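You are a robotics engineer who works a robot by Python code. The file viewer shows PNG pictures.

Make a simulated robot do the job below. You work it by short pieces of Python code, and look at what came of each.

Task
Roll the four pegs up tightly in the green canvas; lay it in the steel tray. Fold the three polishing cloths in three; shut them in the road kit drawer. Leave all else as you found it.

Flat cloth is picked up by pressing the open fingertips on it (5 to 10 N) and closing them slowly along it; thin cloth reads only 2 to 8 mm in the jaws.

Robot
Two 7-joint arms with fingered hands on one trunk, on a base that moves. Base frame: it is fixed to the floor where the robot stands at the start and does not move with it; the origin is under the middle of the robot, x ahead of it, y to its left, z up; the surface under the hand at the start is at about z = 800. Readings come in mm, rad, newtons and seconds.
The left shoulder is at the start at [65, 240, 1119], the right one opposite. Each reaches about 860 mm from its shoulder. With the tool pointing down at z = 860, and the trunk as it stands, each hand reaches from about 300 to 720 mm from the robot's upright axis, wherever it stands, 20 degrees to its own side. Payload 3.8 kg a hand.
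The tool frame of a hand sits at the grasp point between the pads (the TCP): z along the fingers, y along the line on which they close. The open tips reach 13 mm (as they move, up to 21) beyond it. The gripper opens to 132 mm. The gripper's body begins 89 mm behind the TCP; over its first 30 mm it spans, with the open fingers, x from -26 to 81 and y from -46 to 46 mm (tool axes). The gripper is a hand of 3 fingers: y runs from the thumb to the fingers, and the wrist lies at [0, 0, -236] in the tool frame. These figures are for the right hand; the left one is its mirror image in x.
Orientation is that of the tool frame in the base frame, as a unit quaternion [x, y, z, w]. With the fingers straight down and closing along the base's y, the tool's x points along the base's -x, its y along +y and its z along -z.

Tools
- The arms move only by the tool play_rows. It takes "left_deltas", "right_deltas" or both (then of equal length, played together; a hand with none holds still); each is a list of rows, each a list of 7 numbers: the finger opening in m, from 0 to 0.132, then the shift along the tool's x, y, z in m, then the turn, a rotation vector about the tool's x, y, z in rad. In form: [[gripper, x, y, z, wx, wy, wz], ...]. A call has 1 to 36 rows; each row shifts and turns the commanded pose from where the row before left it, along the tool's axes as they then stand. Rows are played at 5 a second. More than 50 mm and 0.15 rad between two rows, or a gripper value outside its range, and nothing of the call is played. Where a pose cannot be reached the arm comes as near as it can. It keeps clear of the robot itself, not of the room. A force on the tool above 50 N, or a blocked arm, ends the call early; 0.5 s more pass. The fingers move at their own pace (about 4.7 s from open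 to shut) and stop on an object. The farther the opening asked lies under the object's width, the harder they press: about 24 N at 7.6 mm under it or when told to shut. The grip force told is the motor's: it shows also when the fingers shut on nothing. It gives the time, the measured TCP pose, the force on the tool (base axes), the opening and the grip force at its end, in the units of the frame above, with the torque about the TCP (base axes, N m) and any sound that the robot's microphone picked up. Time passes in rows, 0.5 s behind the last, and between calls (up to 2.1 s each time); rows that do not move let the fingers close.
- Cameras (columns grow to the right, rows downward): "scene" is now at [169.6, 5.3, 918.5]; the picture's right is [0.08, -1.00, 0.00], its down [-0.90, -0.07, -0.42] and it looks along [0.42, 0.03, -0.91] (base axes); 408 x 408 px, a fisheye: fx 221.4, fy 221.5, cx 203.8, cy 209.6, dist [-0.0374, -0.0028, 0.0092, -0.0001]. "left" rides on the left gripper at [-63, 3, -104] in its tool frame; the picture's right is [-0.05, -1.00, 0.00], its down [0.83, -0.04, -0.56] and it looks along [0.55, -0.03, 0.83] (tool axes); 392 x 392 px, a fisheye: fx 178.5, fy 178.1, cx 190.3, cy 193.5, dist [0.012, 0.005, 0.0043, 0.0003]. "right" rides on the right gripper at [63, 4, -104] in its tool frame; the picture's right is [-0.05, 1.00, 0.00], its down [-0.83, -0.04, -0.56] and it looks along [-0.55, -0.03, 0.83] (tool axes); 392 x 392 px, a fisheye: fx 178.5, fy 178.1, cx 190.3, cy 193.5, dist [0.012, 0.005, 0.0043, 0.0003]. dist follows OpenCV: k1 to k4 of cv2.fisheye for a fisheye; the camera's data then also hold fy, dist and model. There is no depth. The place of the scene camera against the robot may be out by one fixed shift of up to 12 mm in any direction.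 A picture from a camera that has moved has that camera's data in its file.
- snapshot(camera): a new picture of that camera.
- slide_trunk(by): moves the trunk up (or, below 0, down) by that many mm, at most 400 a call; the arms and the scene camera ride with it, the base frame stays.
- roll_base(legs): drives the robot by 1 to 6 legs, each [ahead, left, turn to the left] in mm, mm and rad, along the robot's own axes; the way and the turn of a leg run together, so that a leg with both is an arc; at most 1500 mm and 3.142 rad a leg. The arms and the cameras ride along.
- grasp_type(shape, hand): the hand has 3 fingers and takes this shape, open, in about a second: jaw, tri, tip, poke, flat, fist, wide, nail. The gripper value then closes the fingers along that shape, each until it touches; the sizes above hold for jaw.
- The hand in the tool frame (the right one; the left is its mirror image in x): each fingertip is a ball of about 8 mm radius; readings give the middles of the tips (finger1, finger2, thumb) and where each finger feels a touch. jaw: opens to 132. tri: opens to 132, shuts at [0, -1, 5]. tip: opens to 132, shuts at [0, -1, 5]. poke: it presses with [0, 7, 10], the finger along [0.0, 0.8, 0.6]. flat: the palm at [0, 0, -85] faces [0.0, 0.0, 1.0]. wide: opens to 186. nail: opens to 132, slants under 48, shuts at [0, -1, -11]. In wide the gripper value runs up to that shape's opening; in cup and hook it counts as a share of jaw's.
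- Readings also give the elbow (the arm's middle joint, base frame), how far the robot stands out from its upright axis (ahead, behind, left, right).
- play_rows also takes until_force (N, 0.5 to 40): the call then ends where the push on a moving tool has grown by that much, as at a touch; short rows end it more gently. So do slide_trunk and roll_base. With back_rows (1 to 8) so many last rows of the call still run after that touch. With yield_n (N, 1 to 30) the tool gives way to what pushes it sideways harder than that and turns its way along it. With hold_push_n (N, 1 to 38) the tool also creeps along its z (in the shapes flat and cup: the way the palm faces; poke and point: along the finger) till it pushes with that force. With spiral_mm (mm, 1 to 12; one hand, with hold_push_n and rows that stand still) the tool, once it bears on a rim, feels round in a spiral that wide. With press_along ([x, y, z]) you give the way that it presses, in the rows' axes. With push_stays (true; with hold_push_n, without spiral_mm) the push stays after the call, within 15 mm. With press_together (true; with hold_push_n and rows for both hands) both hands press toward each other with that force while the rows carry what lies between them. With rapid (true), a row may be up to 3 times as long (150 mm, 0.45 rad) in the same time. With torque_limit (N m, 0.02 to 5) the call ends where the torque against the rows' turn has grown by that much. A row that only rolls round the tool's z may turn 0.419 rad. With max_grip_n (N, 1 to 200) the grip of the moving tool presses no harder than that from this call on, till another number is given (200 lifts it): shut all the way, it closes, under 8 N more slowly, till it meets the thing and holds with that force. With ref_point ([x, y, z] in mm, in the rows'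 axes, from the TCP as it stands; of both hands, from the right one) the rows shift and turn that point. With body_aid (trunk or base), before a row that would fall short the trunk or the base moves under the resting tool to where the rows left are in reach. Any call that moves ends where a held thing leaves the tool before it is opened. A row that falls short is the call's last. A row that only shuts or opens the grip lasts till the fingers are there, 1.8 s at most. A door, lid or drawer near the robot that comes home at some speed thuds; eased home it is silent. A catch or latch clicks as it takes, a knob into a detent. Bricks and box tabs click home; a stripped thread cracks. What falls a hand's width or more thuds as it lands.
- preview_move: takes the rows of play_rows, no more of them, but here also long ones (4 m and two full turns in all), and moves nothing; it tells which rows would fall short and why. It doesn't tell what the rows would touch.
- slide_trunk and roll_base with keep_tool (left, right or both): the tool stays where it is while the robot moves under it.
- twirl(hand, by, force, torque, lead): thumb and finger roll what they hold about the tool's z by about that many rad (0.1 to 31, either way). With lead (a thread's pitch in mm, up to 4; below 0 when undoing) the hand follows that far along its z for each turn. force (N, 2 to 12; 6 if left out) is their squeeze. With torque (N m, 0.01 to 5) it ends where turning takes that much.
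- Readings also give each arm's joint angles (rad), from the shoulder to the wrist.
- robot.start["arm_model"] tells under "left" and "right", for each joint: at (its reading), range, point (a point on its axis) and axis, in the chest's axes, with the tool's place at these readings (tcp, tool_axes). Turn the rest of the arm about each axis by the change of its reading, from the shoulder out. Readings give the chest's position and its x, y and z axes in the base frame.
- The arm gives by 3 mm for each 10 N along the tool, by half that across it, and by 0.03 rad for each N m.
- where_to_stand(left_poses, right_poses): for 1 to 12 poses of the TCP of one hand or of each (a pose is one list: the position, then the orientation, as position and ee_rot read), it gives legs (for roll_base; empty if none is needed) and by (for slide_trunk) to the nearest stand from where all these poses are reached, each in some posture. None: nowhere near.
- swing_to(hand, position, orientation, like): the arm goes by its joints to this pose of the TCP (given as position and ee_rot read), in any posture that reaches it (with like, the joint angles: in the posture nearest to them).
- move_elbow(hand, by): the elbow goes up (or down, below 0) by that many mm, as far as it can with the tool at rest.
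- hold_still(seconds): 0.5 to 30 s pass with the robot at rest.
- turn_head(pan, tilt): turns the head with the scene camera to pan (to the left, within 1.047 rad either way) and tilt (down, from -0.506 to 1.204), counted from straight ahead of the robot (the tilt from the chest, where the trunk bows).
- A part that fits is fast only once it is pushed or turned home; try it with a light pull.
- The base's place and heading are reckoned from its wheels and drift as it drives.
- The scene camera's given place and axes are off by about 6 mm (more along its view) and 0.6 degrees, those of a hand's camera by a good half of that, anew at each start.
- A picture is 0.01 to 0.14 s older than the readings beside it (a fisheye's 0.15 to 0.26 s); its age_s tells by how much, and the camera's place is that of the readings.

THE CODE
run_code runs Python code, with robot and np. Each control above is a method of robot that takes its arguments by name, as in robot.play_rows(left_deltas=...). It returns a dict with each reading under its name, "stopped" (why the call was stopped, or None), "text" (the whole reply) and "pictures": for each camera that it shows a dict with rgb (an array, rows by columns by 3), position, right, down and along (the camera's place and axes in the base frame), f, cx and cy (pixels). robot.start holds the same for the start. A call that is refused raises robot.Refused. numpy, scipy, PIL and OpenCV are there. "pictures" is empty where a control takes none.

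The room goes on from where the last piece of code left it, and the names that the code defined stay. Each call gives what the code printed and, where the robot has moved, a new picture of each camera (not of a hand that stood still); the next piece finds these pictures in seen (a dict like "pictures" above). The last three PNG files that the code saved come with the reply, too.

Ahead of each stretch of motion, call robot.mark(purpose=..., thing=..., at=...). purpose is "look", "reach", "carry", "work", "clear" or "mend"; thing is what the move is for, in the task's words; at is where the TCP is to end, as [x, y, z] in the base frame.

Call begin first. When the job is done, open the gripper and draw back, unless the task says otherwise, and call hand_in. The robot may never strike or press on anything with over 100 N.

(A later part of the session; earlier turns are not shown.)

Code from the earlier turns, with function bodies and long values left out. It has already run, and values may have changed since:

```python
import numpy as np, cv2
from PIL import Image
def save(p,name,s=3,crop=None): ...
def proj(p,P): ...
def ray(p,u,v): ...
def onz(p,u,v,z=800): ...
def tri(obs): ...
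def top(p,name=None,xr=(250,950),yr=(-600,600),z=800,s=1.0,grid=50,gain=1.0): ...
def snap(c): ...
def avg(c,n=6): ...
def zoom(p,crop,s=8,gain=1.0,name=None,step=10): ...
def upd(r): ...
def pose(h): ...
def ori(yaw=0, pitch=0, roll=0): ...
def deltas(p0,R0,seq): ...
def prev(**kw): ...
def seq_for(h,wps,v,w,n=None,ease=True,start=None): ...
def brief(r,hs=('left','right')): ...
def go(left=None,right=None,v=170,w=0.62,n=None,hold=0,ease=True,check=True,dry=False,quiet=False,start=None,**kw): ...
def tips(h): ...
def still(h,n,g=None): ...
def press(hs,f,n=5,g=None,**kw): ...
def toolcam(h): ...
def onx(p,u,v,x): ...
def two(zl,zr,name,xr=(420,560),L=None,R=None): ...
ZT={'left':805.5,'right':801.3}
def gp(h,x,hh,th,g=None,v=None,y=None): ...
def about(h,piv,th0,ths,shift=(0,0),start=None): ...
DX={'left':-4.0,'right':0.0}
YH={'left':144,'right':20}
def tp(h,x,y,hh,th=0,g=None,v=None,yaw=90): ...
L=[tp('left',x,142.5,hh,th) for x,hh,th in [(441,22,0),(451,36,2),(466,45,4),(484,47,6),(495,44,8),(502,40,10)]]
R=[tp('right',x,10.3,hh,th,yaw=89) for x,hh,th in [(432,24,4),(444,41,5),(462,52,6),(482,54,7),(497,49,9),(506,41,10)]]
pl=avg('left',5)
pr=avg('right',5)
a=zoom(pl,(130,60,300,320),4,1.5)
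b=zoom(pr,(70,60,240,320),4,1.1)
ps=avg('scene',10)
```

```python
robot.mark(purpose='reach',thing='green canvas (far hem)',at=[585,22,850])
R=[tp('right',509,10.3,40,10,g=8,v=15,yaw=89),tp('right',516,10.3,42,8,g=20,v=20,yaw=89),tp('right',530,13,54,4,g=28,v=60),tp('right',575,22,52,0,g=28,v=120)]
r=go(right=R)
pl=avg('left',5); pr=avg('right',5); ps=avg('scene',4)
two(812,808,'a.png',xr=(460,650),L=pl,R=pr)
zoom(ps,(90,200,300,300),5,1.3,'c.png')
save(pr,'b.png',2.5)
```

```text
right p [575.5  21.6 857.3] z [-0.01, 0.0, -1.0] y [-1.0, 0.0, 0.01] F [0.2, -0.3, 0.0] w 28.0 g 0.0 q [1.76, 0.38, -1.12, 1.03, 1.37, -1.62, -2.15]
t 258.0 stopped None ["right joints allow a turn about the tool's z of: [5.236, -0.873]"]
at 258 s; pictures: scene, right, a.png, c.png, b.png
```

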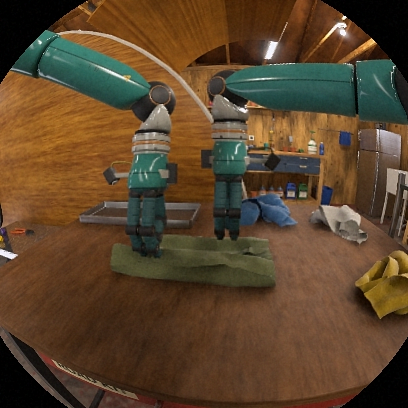

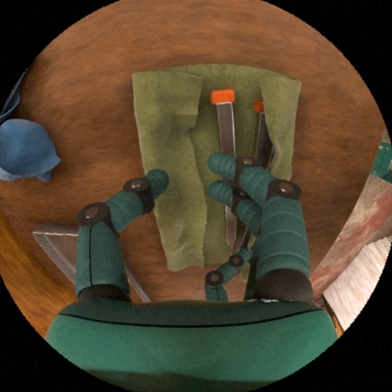

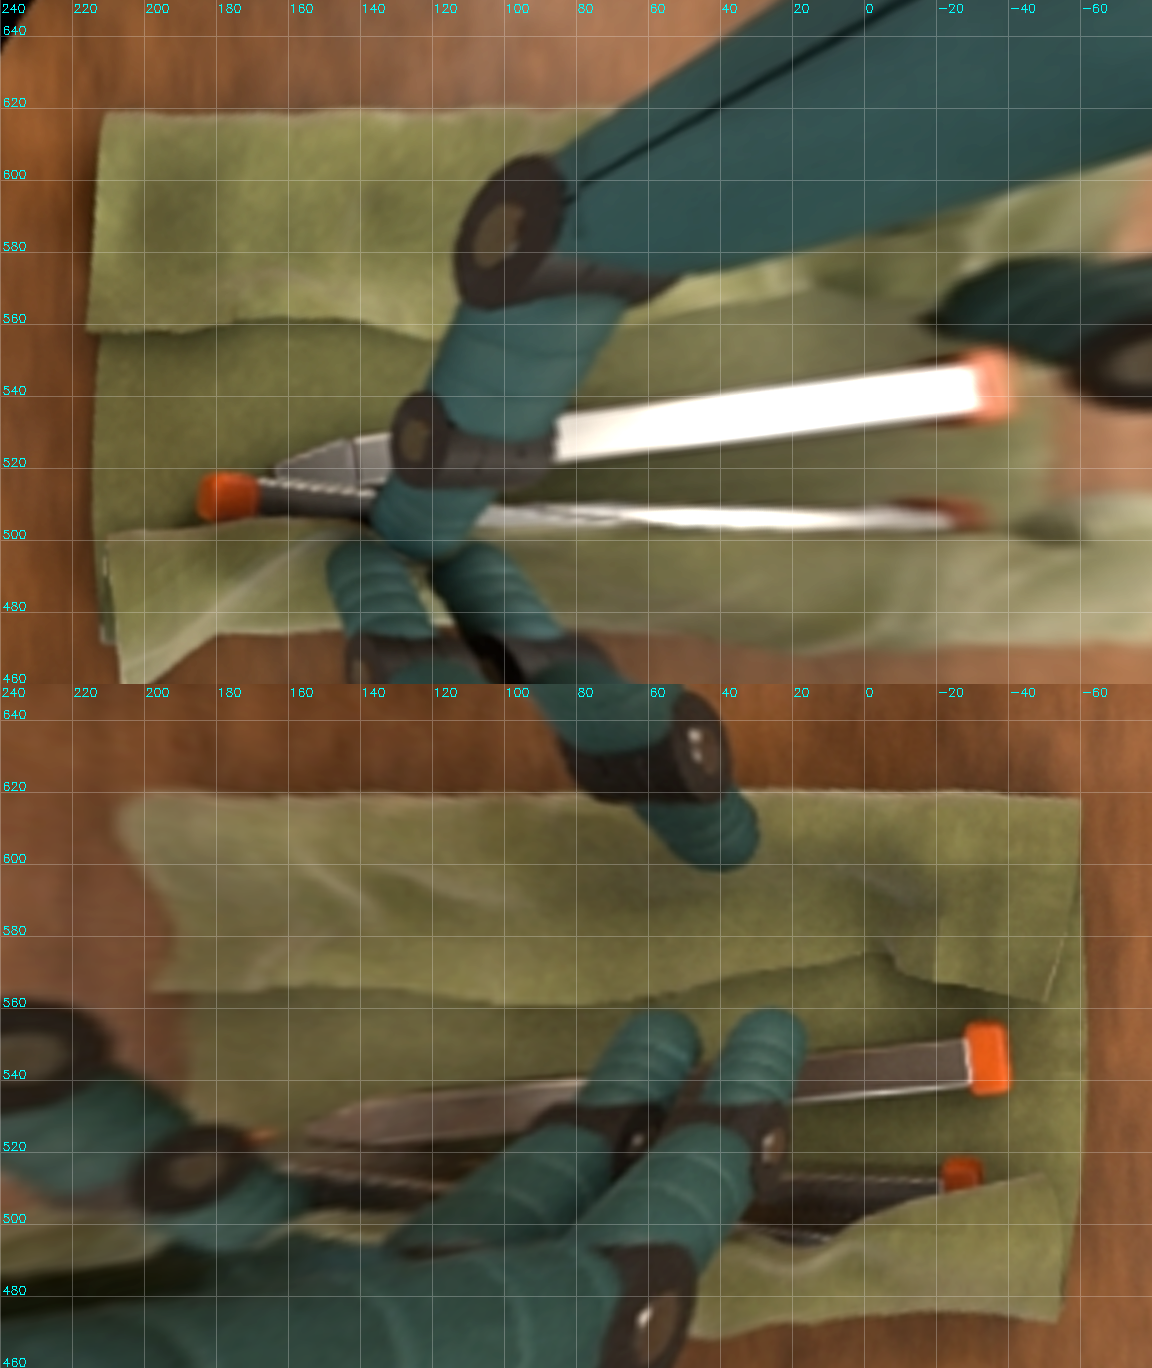

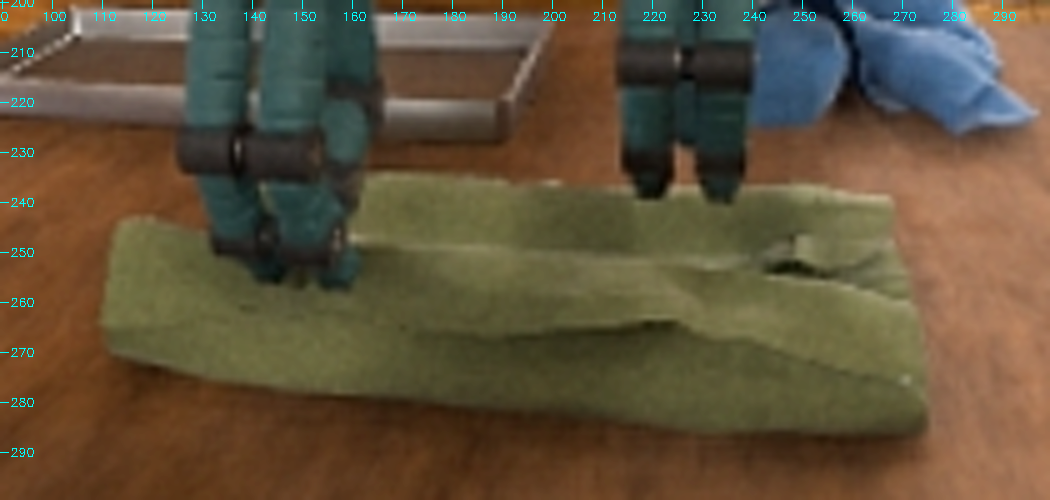

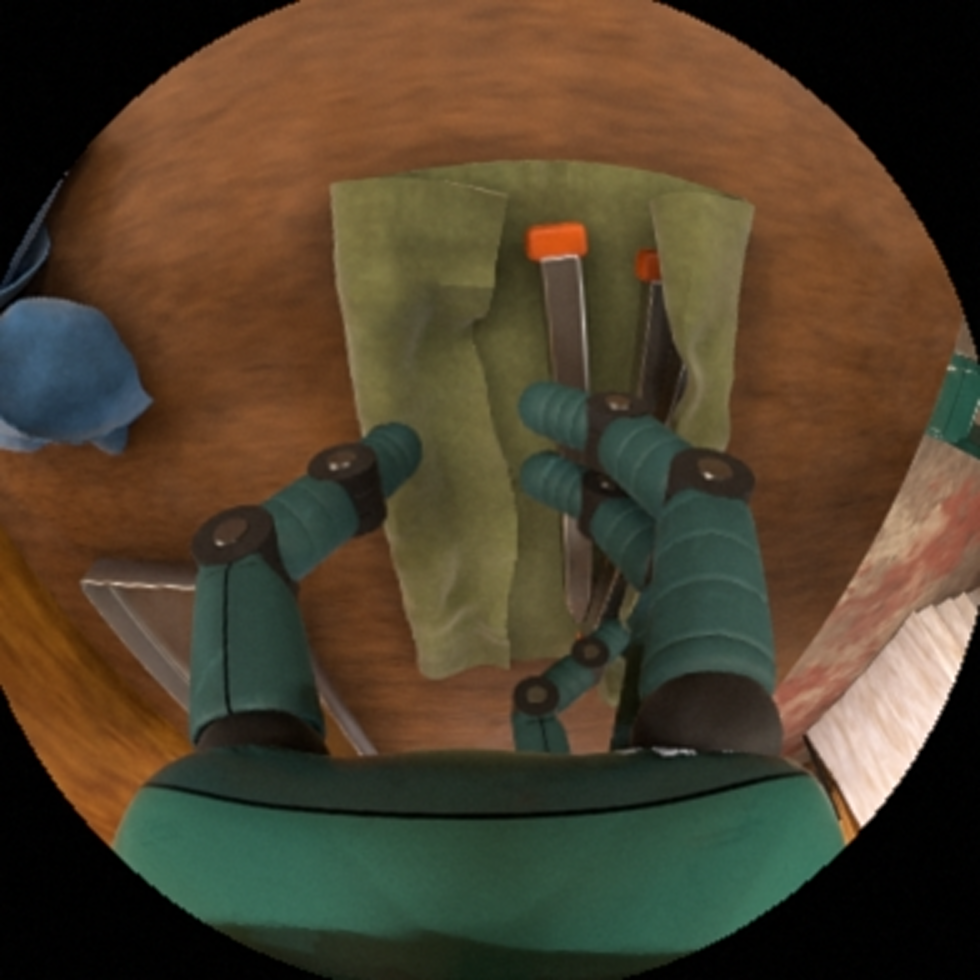

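```python
robot.mark(purpose='reach',thing='green canvas (far hem)',at=[588,153,830])
L=[tp('left',505,142.5,38,12,g=8,v=15),tp('left',513,142.5,39,10,g=20,v=20),tp('left',530,145,50,5,g=28,v=60),tp('left',575,151,40,0,g=28,v=120),tp('left',587.5,153,22,-0.5,g=28,v=60)]
R=[tp('right',592,25,40,0,g=25),tp('right',596.5,26,22,0,g=25,v=60)]
r=go(left=L,right=R)
pl=avg('left',5); pr=avg('right',5); ps=avg('scene',4)
two(810,806,'a.png',xr=(470,640),L=pl,R=pr)
a=zoom(pl,(60,60,260,320),3.5,1.5); b=zoom(pr,(120,60,320,320),3.5,1.1)
Image.fromarray(np.hstack([a,b])).save('b.png')
zoom(ps,(90,200,300,300),5,1.3,'c.png')
print(tips('left'),tips('right'))
```

```text
left p [587.4 153.3 831.5] z [0.01, 0.0, -1.0] y [-1.0, 0.0, -0.01] F [0.2, 0.1, 0.3] w 27.2 g 0.0 q [2.06, 0.81, -1.95, 1.32, -1.18, 1.09, 0.79]
right p [596.1  26.2 827.1] z [-0.0, -0.01, -1.0] y [-1.0, 0.0, -0.0] F [0.4, 0.2, -0.1] w 25.5 g 0.0 q [1.76, 0.29, -1.14, 0.83, 1.34, -1.56, -2.25]
t 260.5 stopped None ["left joints allow a turn about the tool's z of: [3.84, -2.443]", "right joints allow a turn about the tool's z of: [5.411, -0.698]"]
[[566.1 166.1 826.5]
 [565.1 141.7 825.7]
 [609.8 152.9 828.2]] [[576.3  14.5 822.4]
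 [576.1  38.3 821.4]
 [618.4  26.7 822.5]]
at 261 s; pictures: scene, right, left, a.png, b.png, c.png
```

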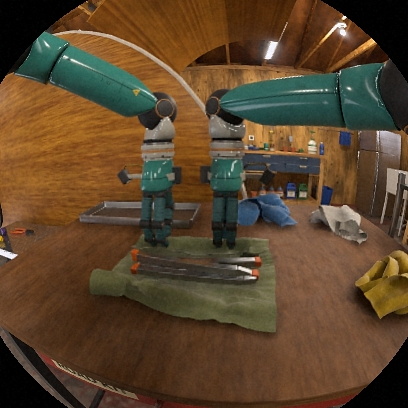

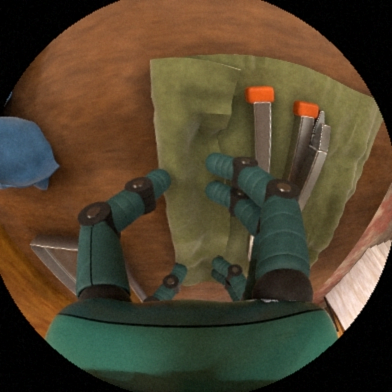

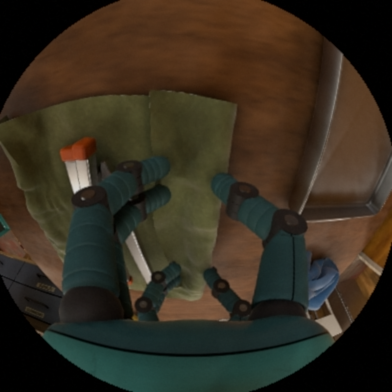

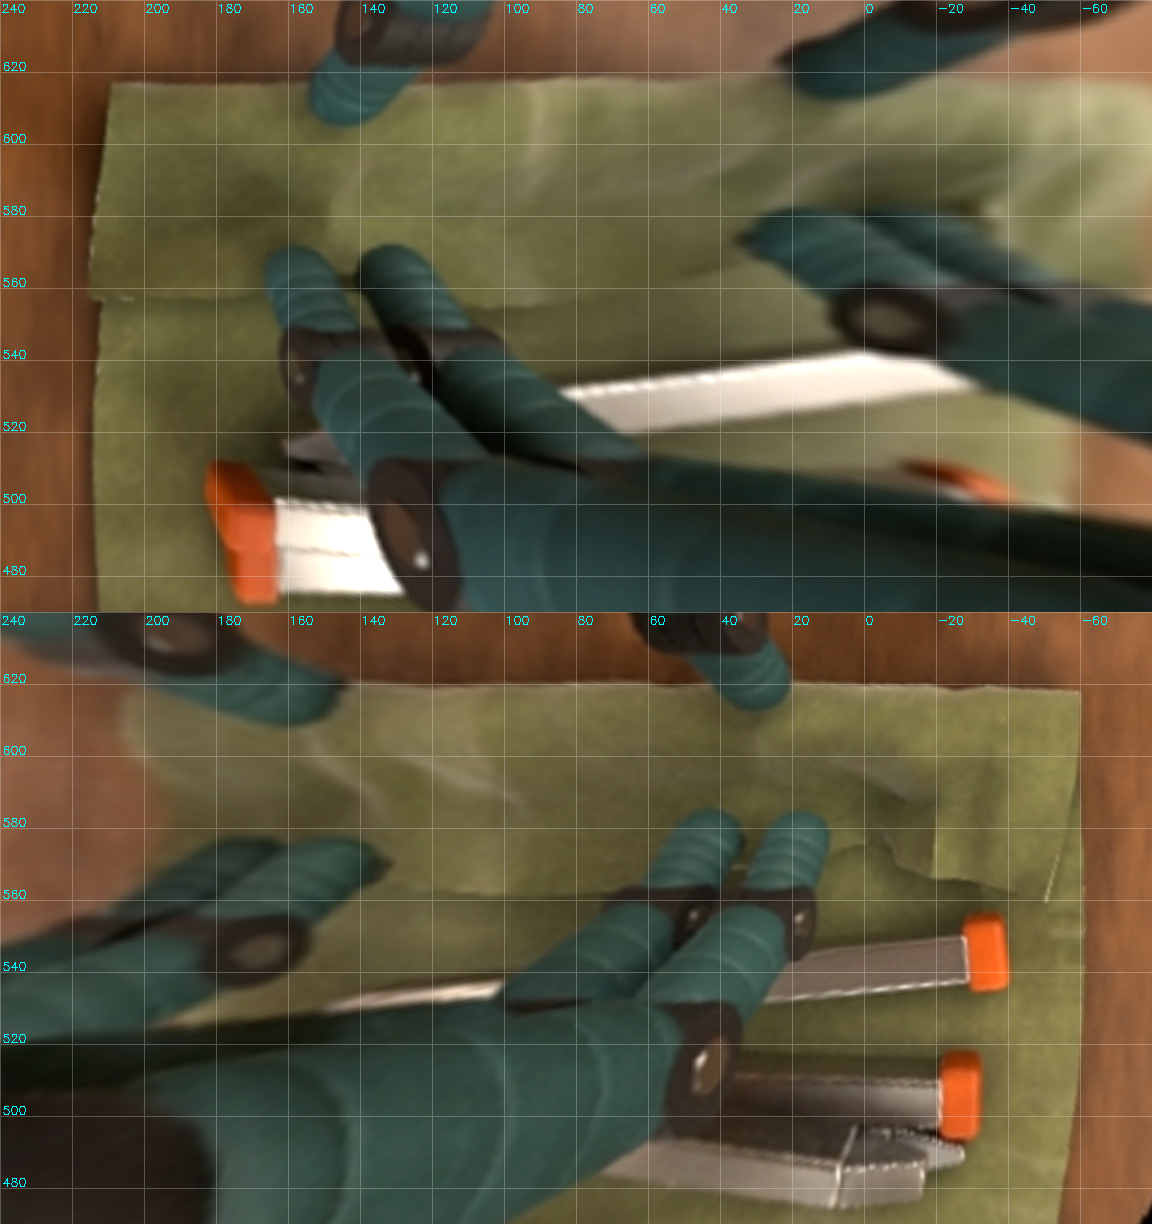

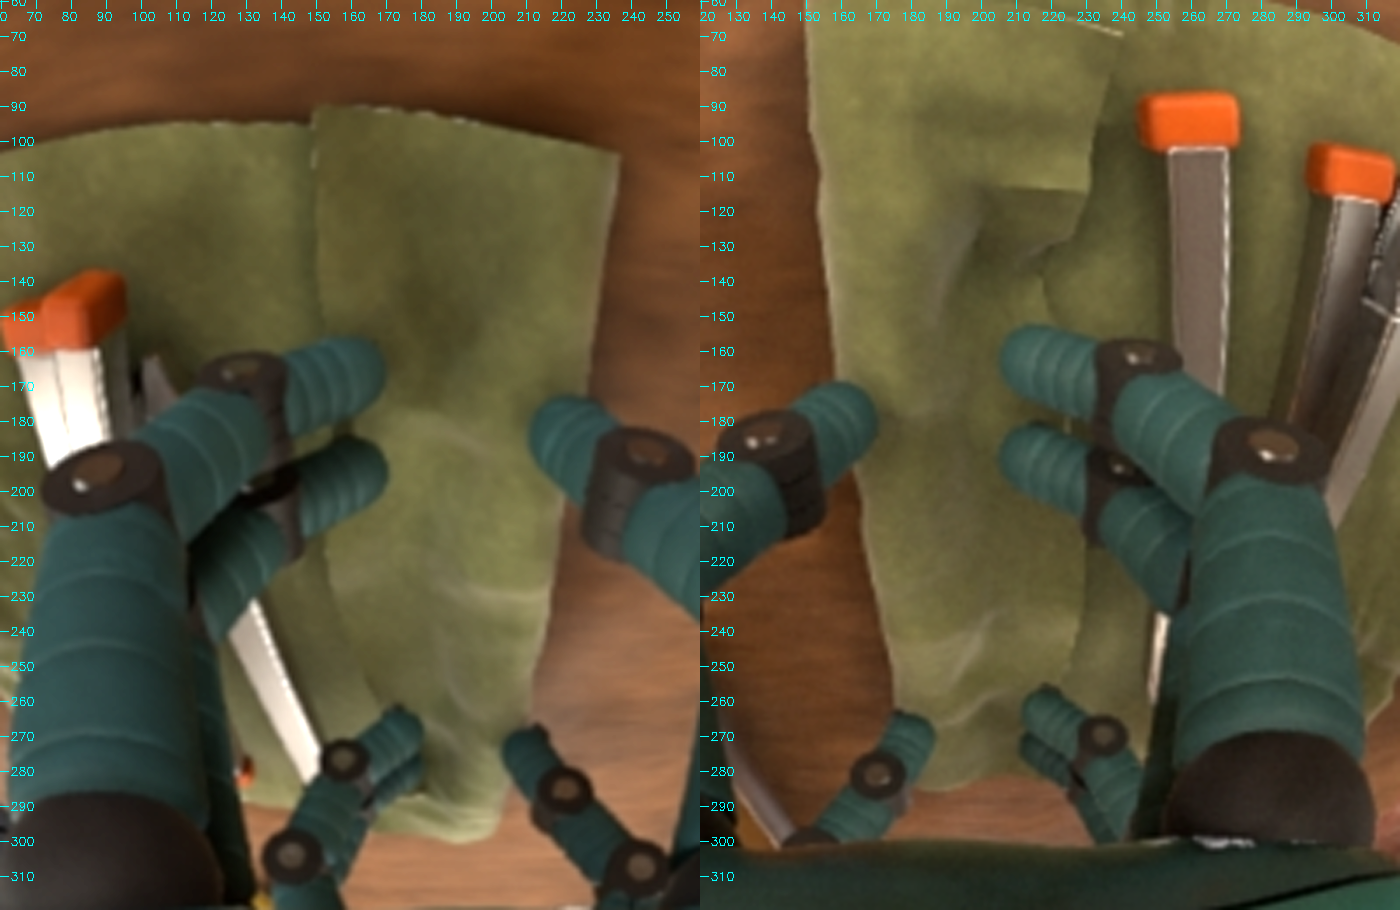

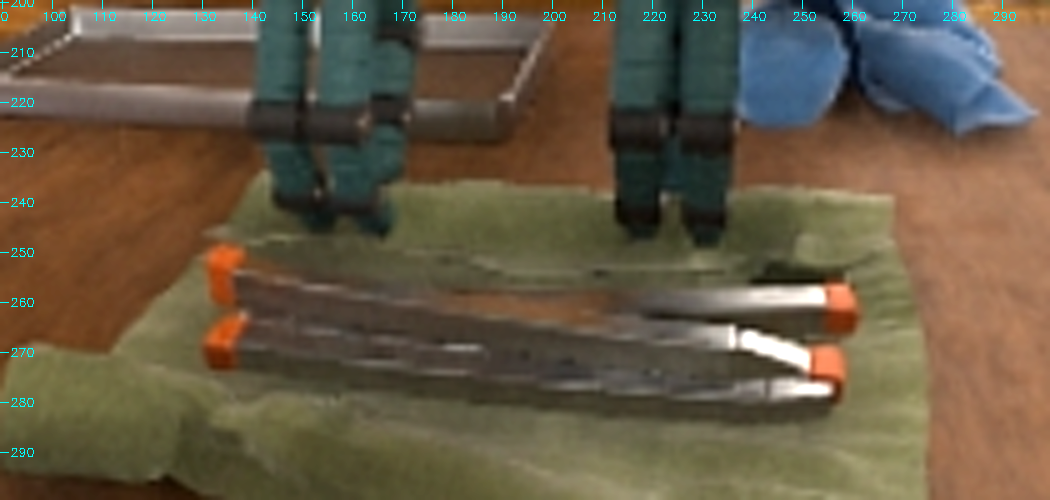

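```python
import linecache
ks=[k for k in linecache.cache if not k.endswith('.py')]
print(ks[:80], go.__code__.co_filename)
ps=avg('scene',10)
top(ps,'a.png',xr=(360,650),yr=(-100,260),z=803,s=3.2,grid=20,gain=1.4)
zoom(ps,(80,225,290,345),6,1.4,'b.png')
```

```text
['code0', 'code1', 'code2', 'code3', 'code4', 'code5', 'code6', 'code7', 'code8', 'code9', 'code10', 'code11', 'code12', 'code13', 'code14', 'code15', 'code16', 'code17', 'code18', 'code19', 'code20', 'code21', 'code22', 'code23', 'code24', 'code25', 'code26', 'code27', 'code28', 'code29', 'code30', 'code31', 'code32', 'code33', 'code34', 'code35', 'code36', 'code37', 'code38', 'code39', 'code40', 'code41', 'code42', 'code43', 'code44', 'code45', 'code46', 'code47', 'code48', 'code49', 'code50', 'code51', 'code52', 'code53', 'code54', 'code55', 'code56', 'code57', 'code58', 'code59', 'code60', 'code61', 'code62', 'code63', 'code64', 'code65', 'code66', 'code67', 'code68', 'code69', 'code70'] code8
at 261 s; pictures: a.png, b.png
```

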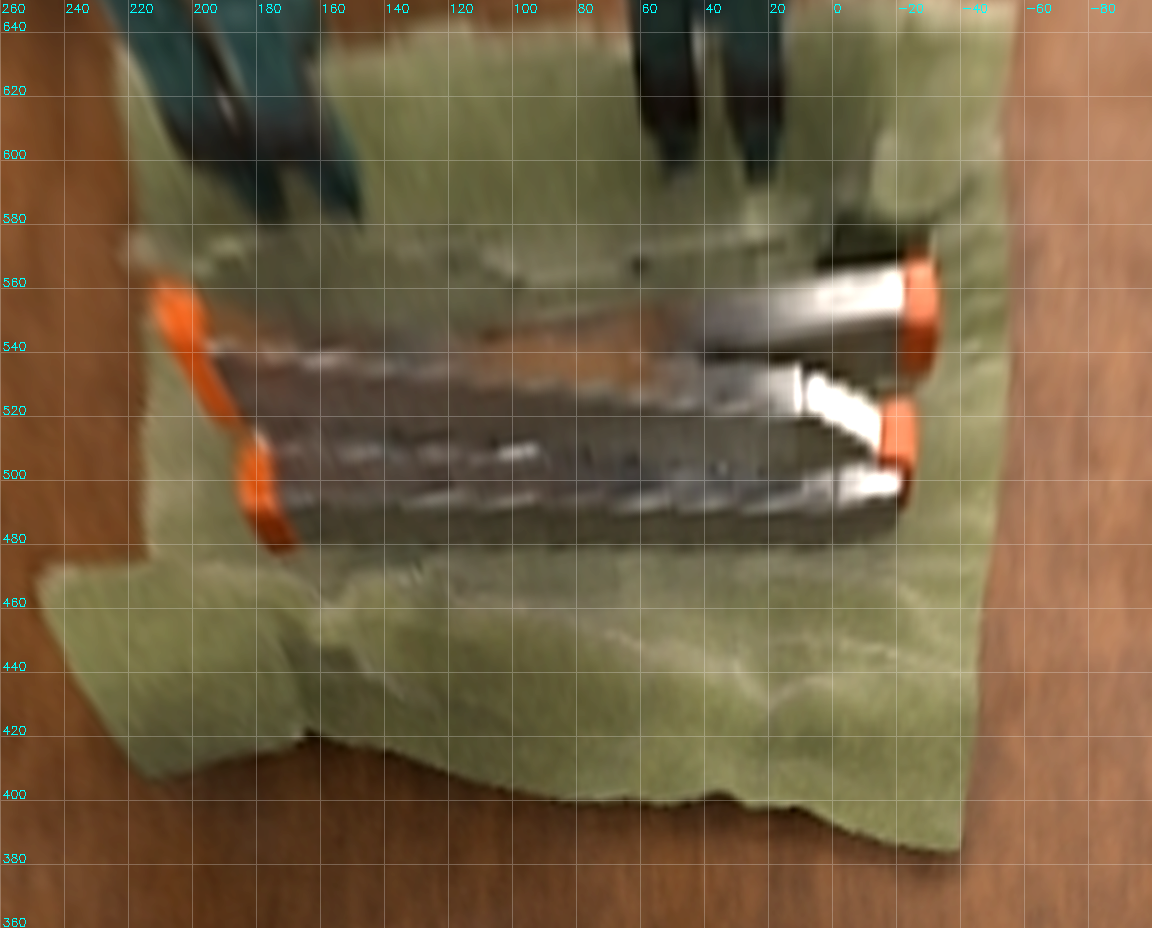

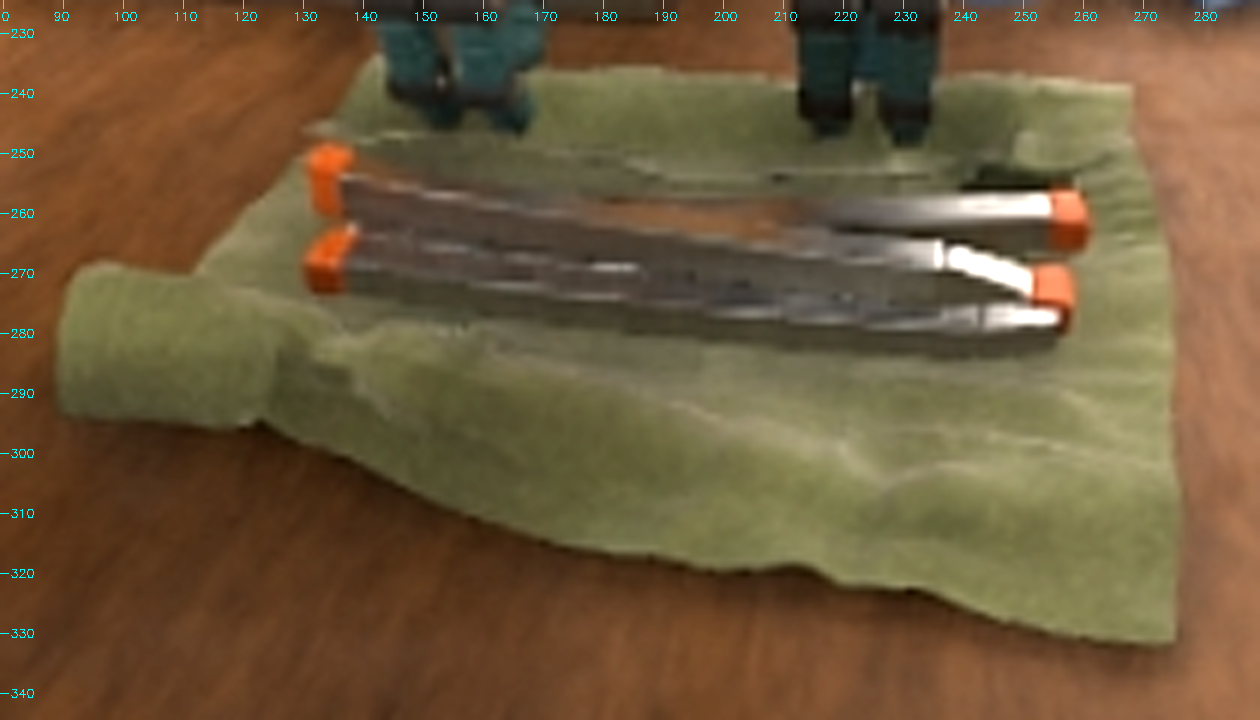

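```python
robot.mark(purpose='mend',thing='the top peg, to pair it with the fallen one',at=[496,90,856])
r=go(left=[([580,150,856],ori(90,0),27),([535,125,866],ori(88,0),27),([496,92,858],ori(86,0),27)],
     right=[([590,15,852],ori(90,0),25),([520,-40,866],ori(90,0),25),([430,-52,858],ori(90,0),25)],v=130,hold=1)
pl=avg('left',5); pr=avg('right',5); ps=avg('scene',4)
a=top(pl,None,xr=(460,580),yr=(-60,220),z=817,s=4.2,grid=20,gain=1.5);b=top(pl,None,xr=(460,580),yr=(-60,220),z=829,s=4.2,grid=20,gain=1.5)
Image.fromarray(np.vstack([a,b])).save('a.png')
save(pl,'b.png',2.5); save(pr,'c.png',2.5)
```

```text
left p [495.8  92.4 857.6] z [0.01, -0.0, -1.0] y [-1.0, 0.07, -0.01] F [0.2, 0.1, 0.1] w 27.2 g 0.1 q [2.19, 0.84, -1.96, 1.72, -1.26, 1.04, 1.1]
right p [430.2 -52.8 857.4] z [-0.0, 0.01, -1.0] y [-1.0, -0.01, -0.0] F [0.5, 0.3, -0.1] w 25.5 g 0.1 q [1.57, 0.76, -1.1, 1.92, 1.4, -1.67, -1.69]
t 263.3 stopped None ["left joints allow a turn about the tool's z of: [4.014, -2.269]", "right joints allow a turn about the tool's z of: [4.712, -1.222]"]
at 263 s; pictures: scene, right, left, a.png, b.png, c.png
```

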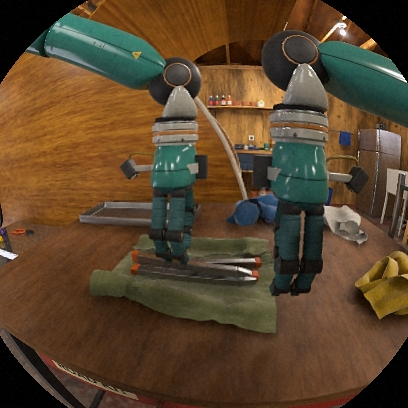

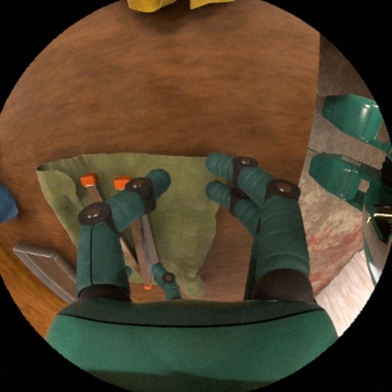

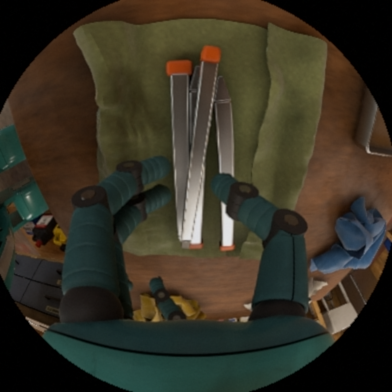

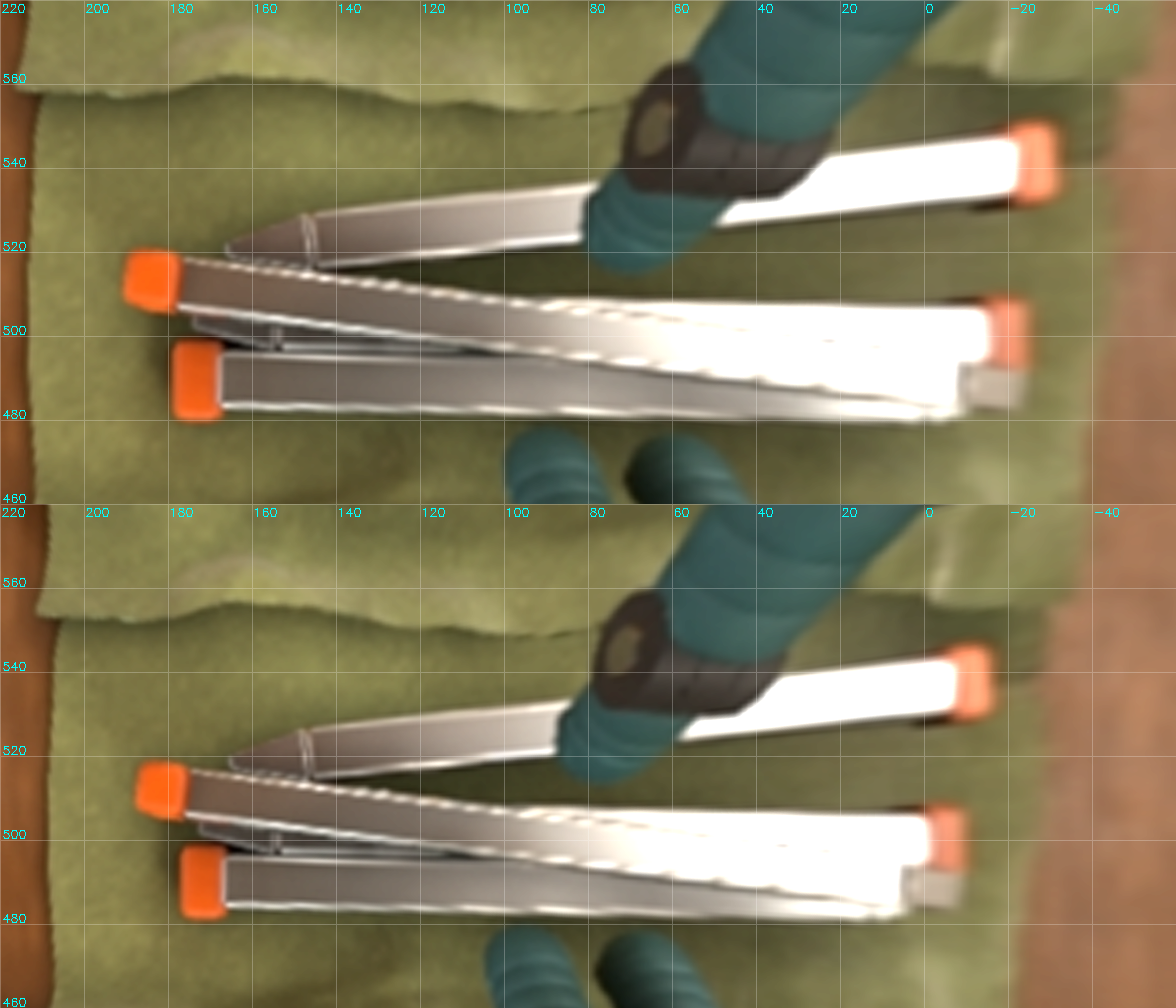

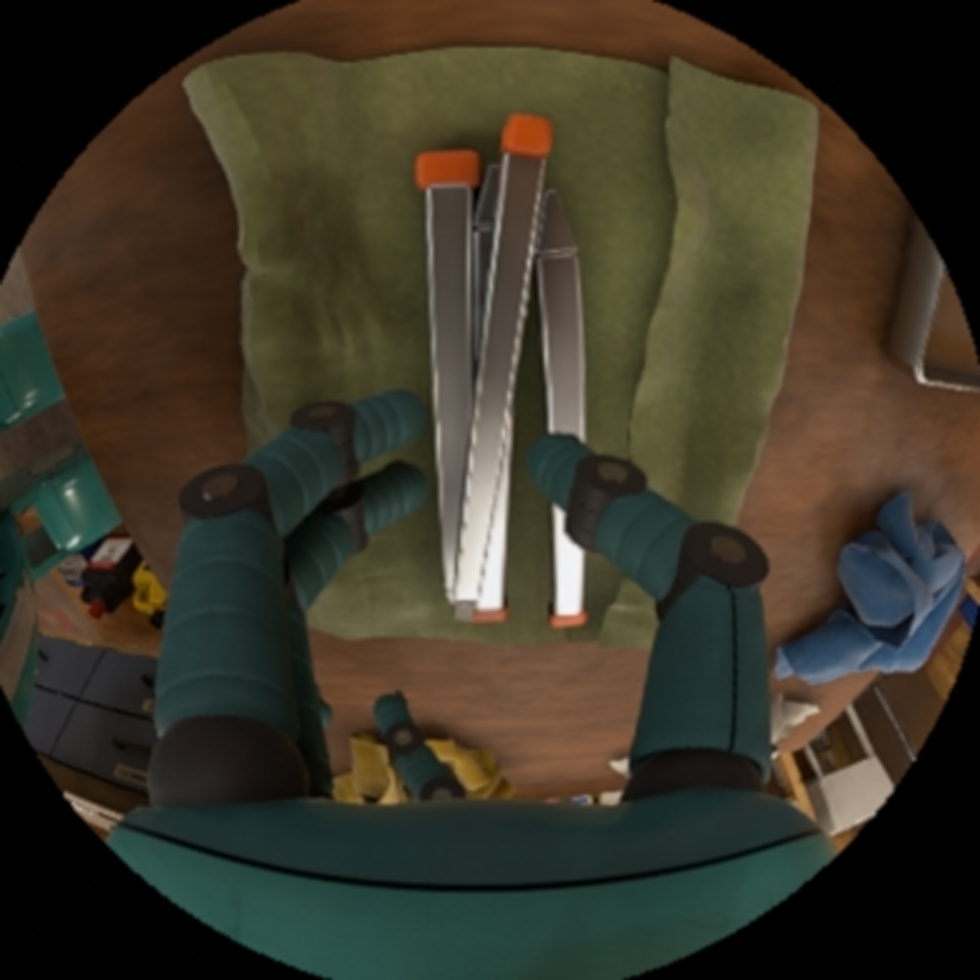

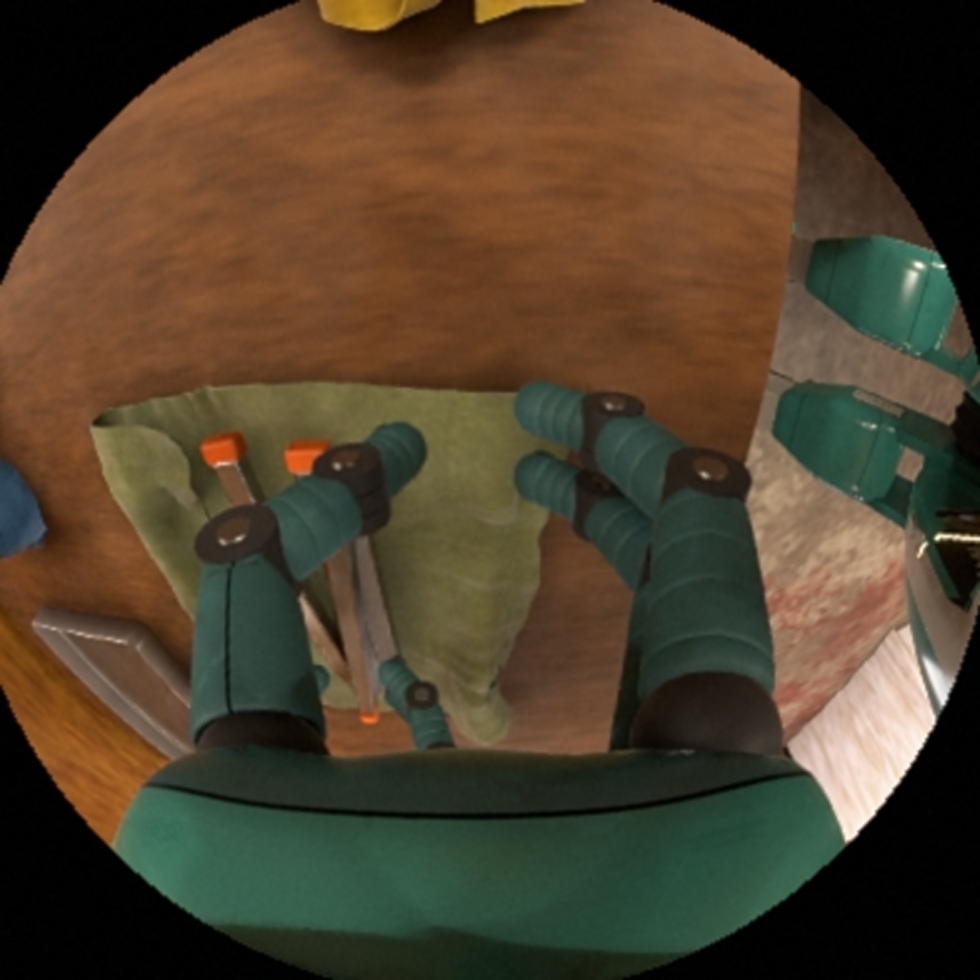

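```python
robot.mark(purpose='mend',thing='the top peg, to pair it with the fallen one',at=[557,84,823])
r=go(left=[([500,91,842],ori(83,4),19),([500.5,91,831],ori(83,5),19,40)],v=70,hold=1)
print(tips('left'))
r=press(('left',),None,3,g=0,max_grip_n=7); print(tips('left'))
r=go(left=[([501,91,846],ori(83,5)),([535,87,847],ori(92,5)),([556,85,838],ori(96,5))],v=70,hold=1)
pl=avg('left',4); ps=avg('scene',3)
top(pl,'a.png',xr=(460,600),yr=(-60,220),z=819,s=4.2,grid=20,gain=1.5)
zoom(ps,(80,200,290,320),6,1.4,'b.png')
```

```text
left p [500.6  90.5 831.5] z [-0.09, -0.0, -1.0] y [-0.99, 0.12, 0.09] F [-0.3, 0.5, 1.2] w 17.9 g 0.0 q [2.1, 0.78, -1.92, 1.58, -1.18, 1.09, 0.93]
t 264.6 stopped None ['left_touch: [[-16.4, 16.9, 15.6], -, [-5.7, -23.2, 11.0]]', "left joints allow a turn about the tool's z of: [4.014, -2.443]"]
[[483.3 104.8 827.2]
 [481.4  80.6 826.9]
 [517.8  88.4 825.6]]
left p [500.5  90.8 831.5] z [-0.09, -0.0, -1.0] y [-0.99, 0.12, 0.09] F [-0.5, 0.4, 2.1] w 7.8 g 7.4 q [2.1, 0.78, -1.92, 1.58, -1.18, 1.09, 0.93]
t 266.1 stopped None ['left_mean force: [-0.54, 0.49, 2.52]', 'left_touch: [[-13.0, 6.3, 7.9], [10.5, 6.0, 6.5], [-0.8, -6.8, 4.8]]', 'right_mean force: [0.4, 0.06, 0.08]', "left joints allow a turn about the tool's z of: [4.014, -2.443]"]
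[[489.8 103.9 828. ]
 [487.9  79.8 826.9]
 [513.2  90.1 826.3]]
left p [556.6  84.9 837.6] z [-0.09, 0.0, -1.0] y [-0.99, -0.1, 0.09] F [0.0, 0.4, -0.8] w 7.6 g 7.8 q [2.08, 0.68, -1.92, 1.29, -1.09, 1.17, 0.97]
t 268.3 stopped None ['left_touch: [[-11.2, 5.4, 5.2], [11.1, 4.8, 5.1], [0.3, -6.8, 4.4]]', "left joints allow a turn about the tool's z of: [4.014, -2.269]"]
at 268 s; pictures: scene, left, a.png, b.png
```

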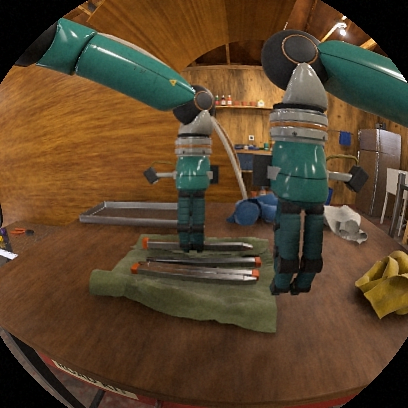

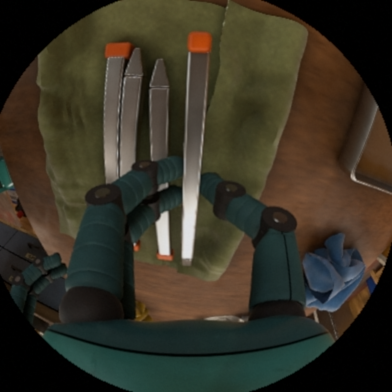

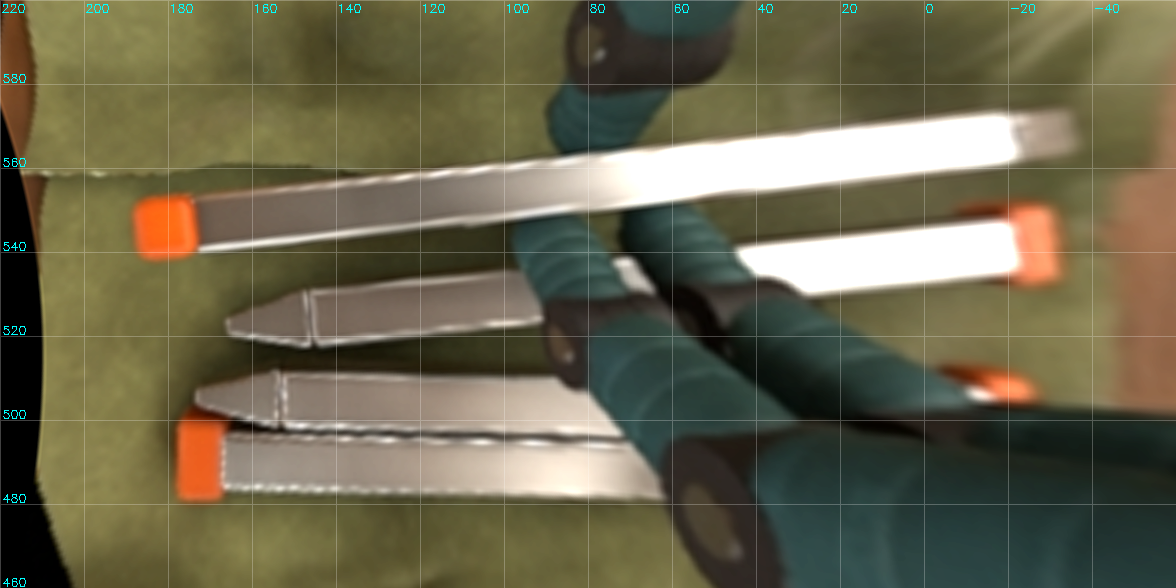

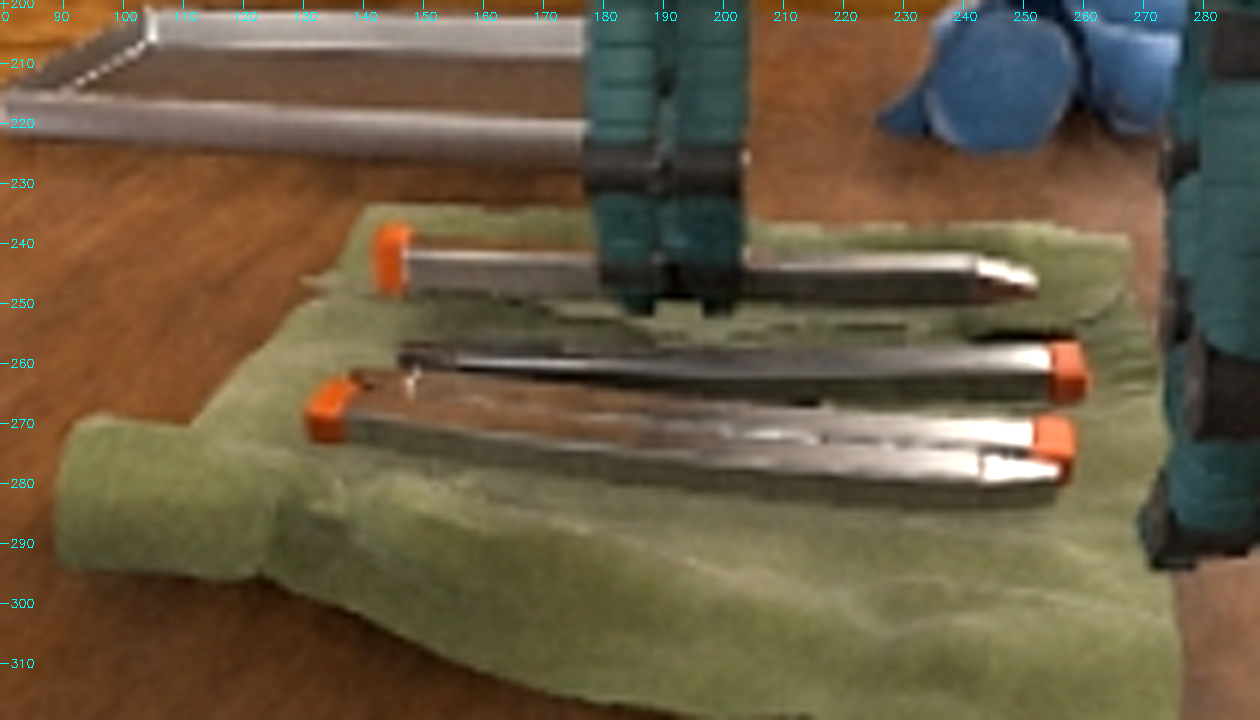

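```python
r=go(left=[([556.5,84,825],ori(96,4))],v=35,quiet=True)
r=go(left=[([559,84,826],ori(96,4),16,8),([558,84,834],ori(96,2),24,25),([545,82,834],ori(95.5,0.5),40,22)],v=30,hold=1,quiet=True)
pl=avg('left',3)
top(pl,'a.png',xr=(460,600),yr=(-60,220),z=819,s=4.2,grid=20,gain=1.5)
brief(r,('left',)); print(tips('left'))
```

```text
left p [544.6  81.8 833.5] z [-0.01, 0.01, -1.0] y [-1.0, -0.1, 0.01] F [0.1, 0.3, 0.0] w 37.0 g 0.1 q [2.12, 0.71, -1.96, 1.44, -1.18, 1.07, 1.1]
t 272.1 stopped None ["left joints allow a turn about the tool's z of: [4.014, -2.269]"]
[[515.6  92.2 828.2]
 [517.7  67.2 828. ]
 [573.7  84.9 827.6]]
at 272 s; pictures: scene, left, a.png
```

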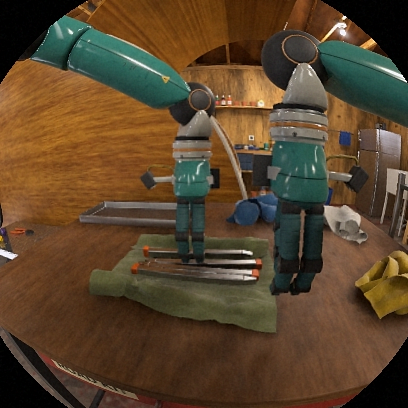

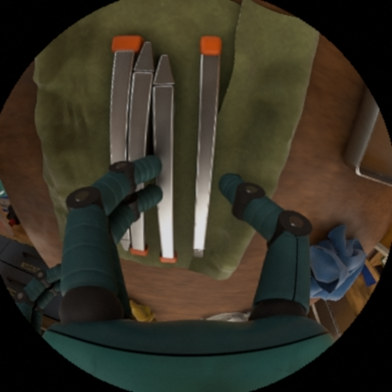

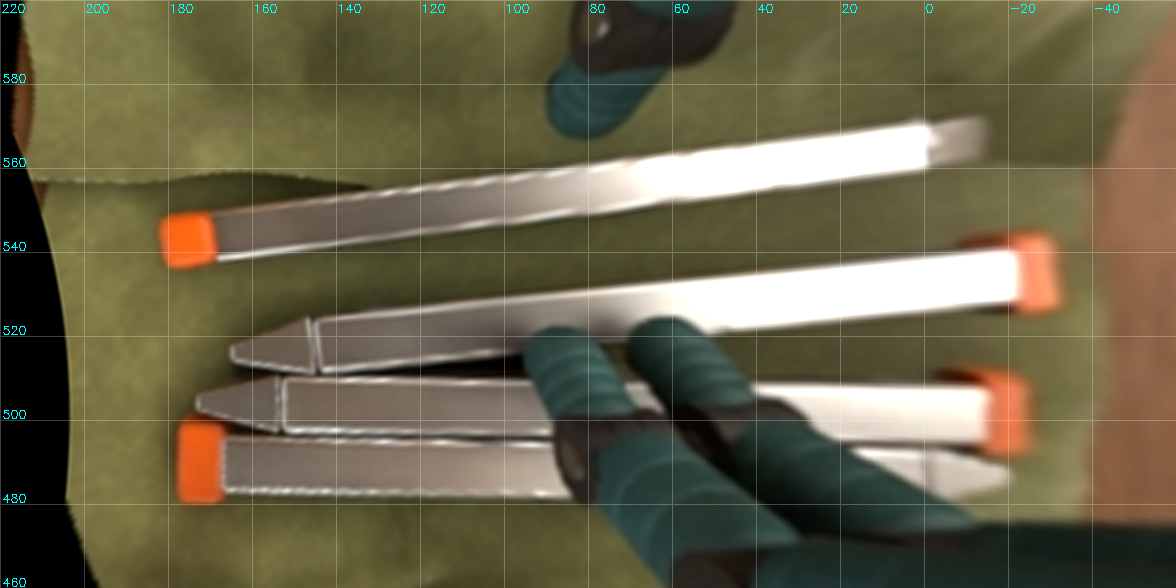

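```python
r=go(left=[([541,81.5,830.5],ori(95.5,0.5),39),([553,82.5,830],ori(96,0.5),39),([548.5,82,827],ori(96,0.5),39,15),([548.5,82,822.5],ori(96,0.5),32,12)],v=22,hold=1)
print(tips('left'))
pl=avg('left',3)
top(pl,'a.png',xr=(460,600),yr=(-60,220),z=819,s=4.2,grid=20,gain=1.5)
```

```text
left p [549.   82.4 822.4] z [-0.0, -0.0, -1.0] y [-1.0, -0.1, 0.0] F [0.2, 0.2, 0.1] w 32.5 g 0.1 q [2.1, 0.7, -1.96, 1.42, -1.19, 1.04, 1.09]
t 274.7 stopped None ["left joints allow a turn about the tool's z of: [4.014, -2.269]"]
[[523.5  92.4 817.2]
 [526.6  68.2 816.6]
 [574.2  84.4 817.5]]
at 275 s; pictures: scene, left, a.png
```

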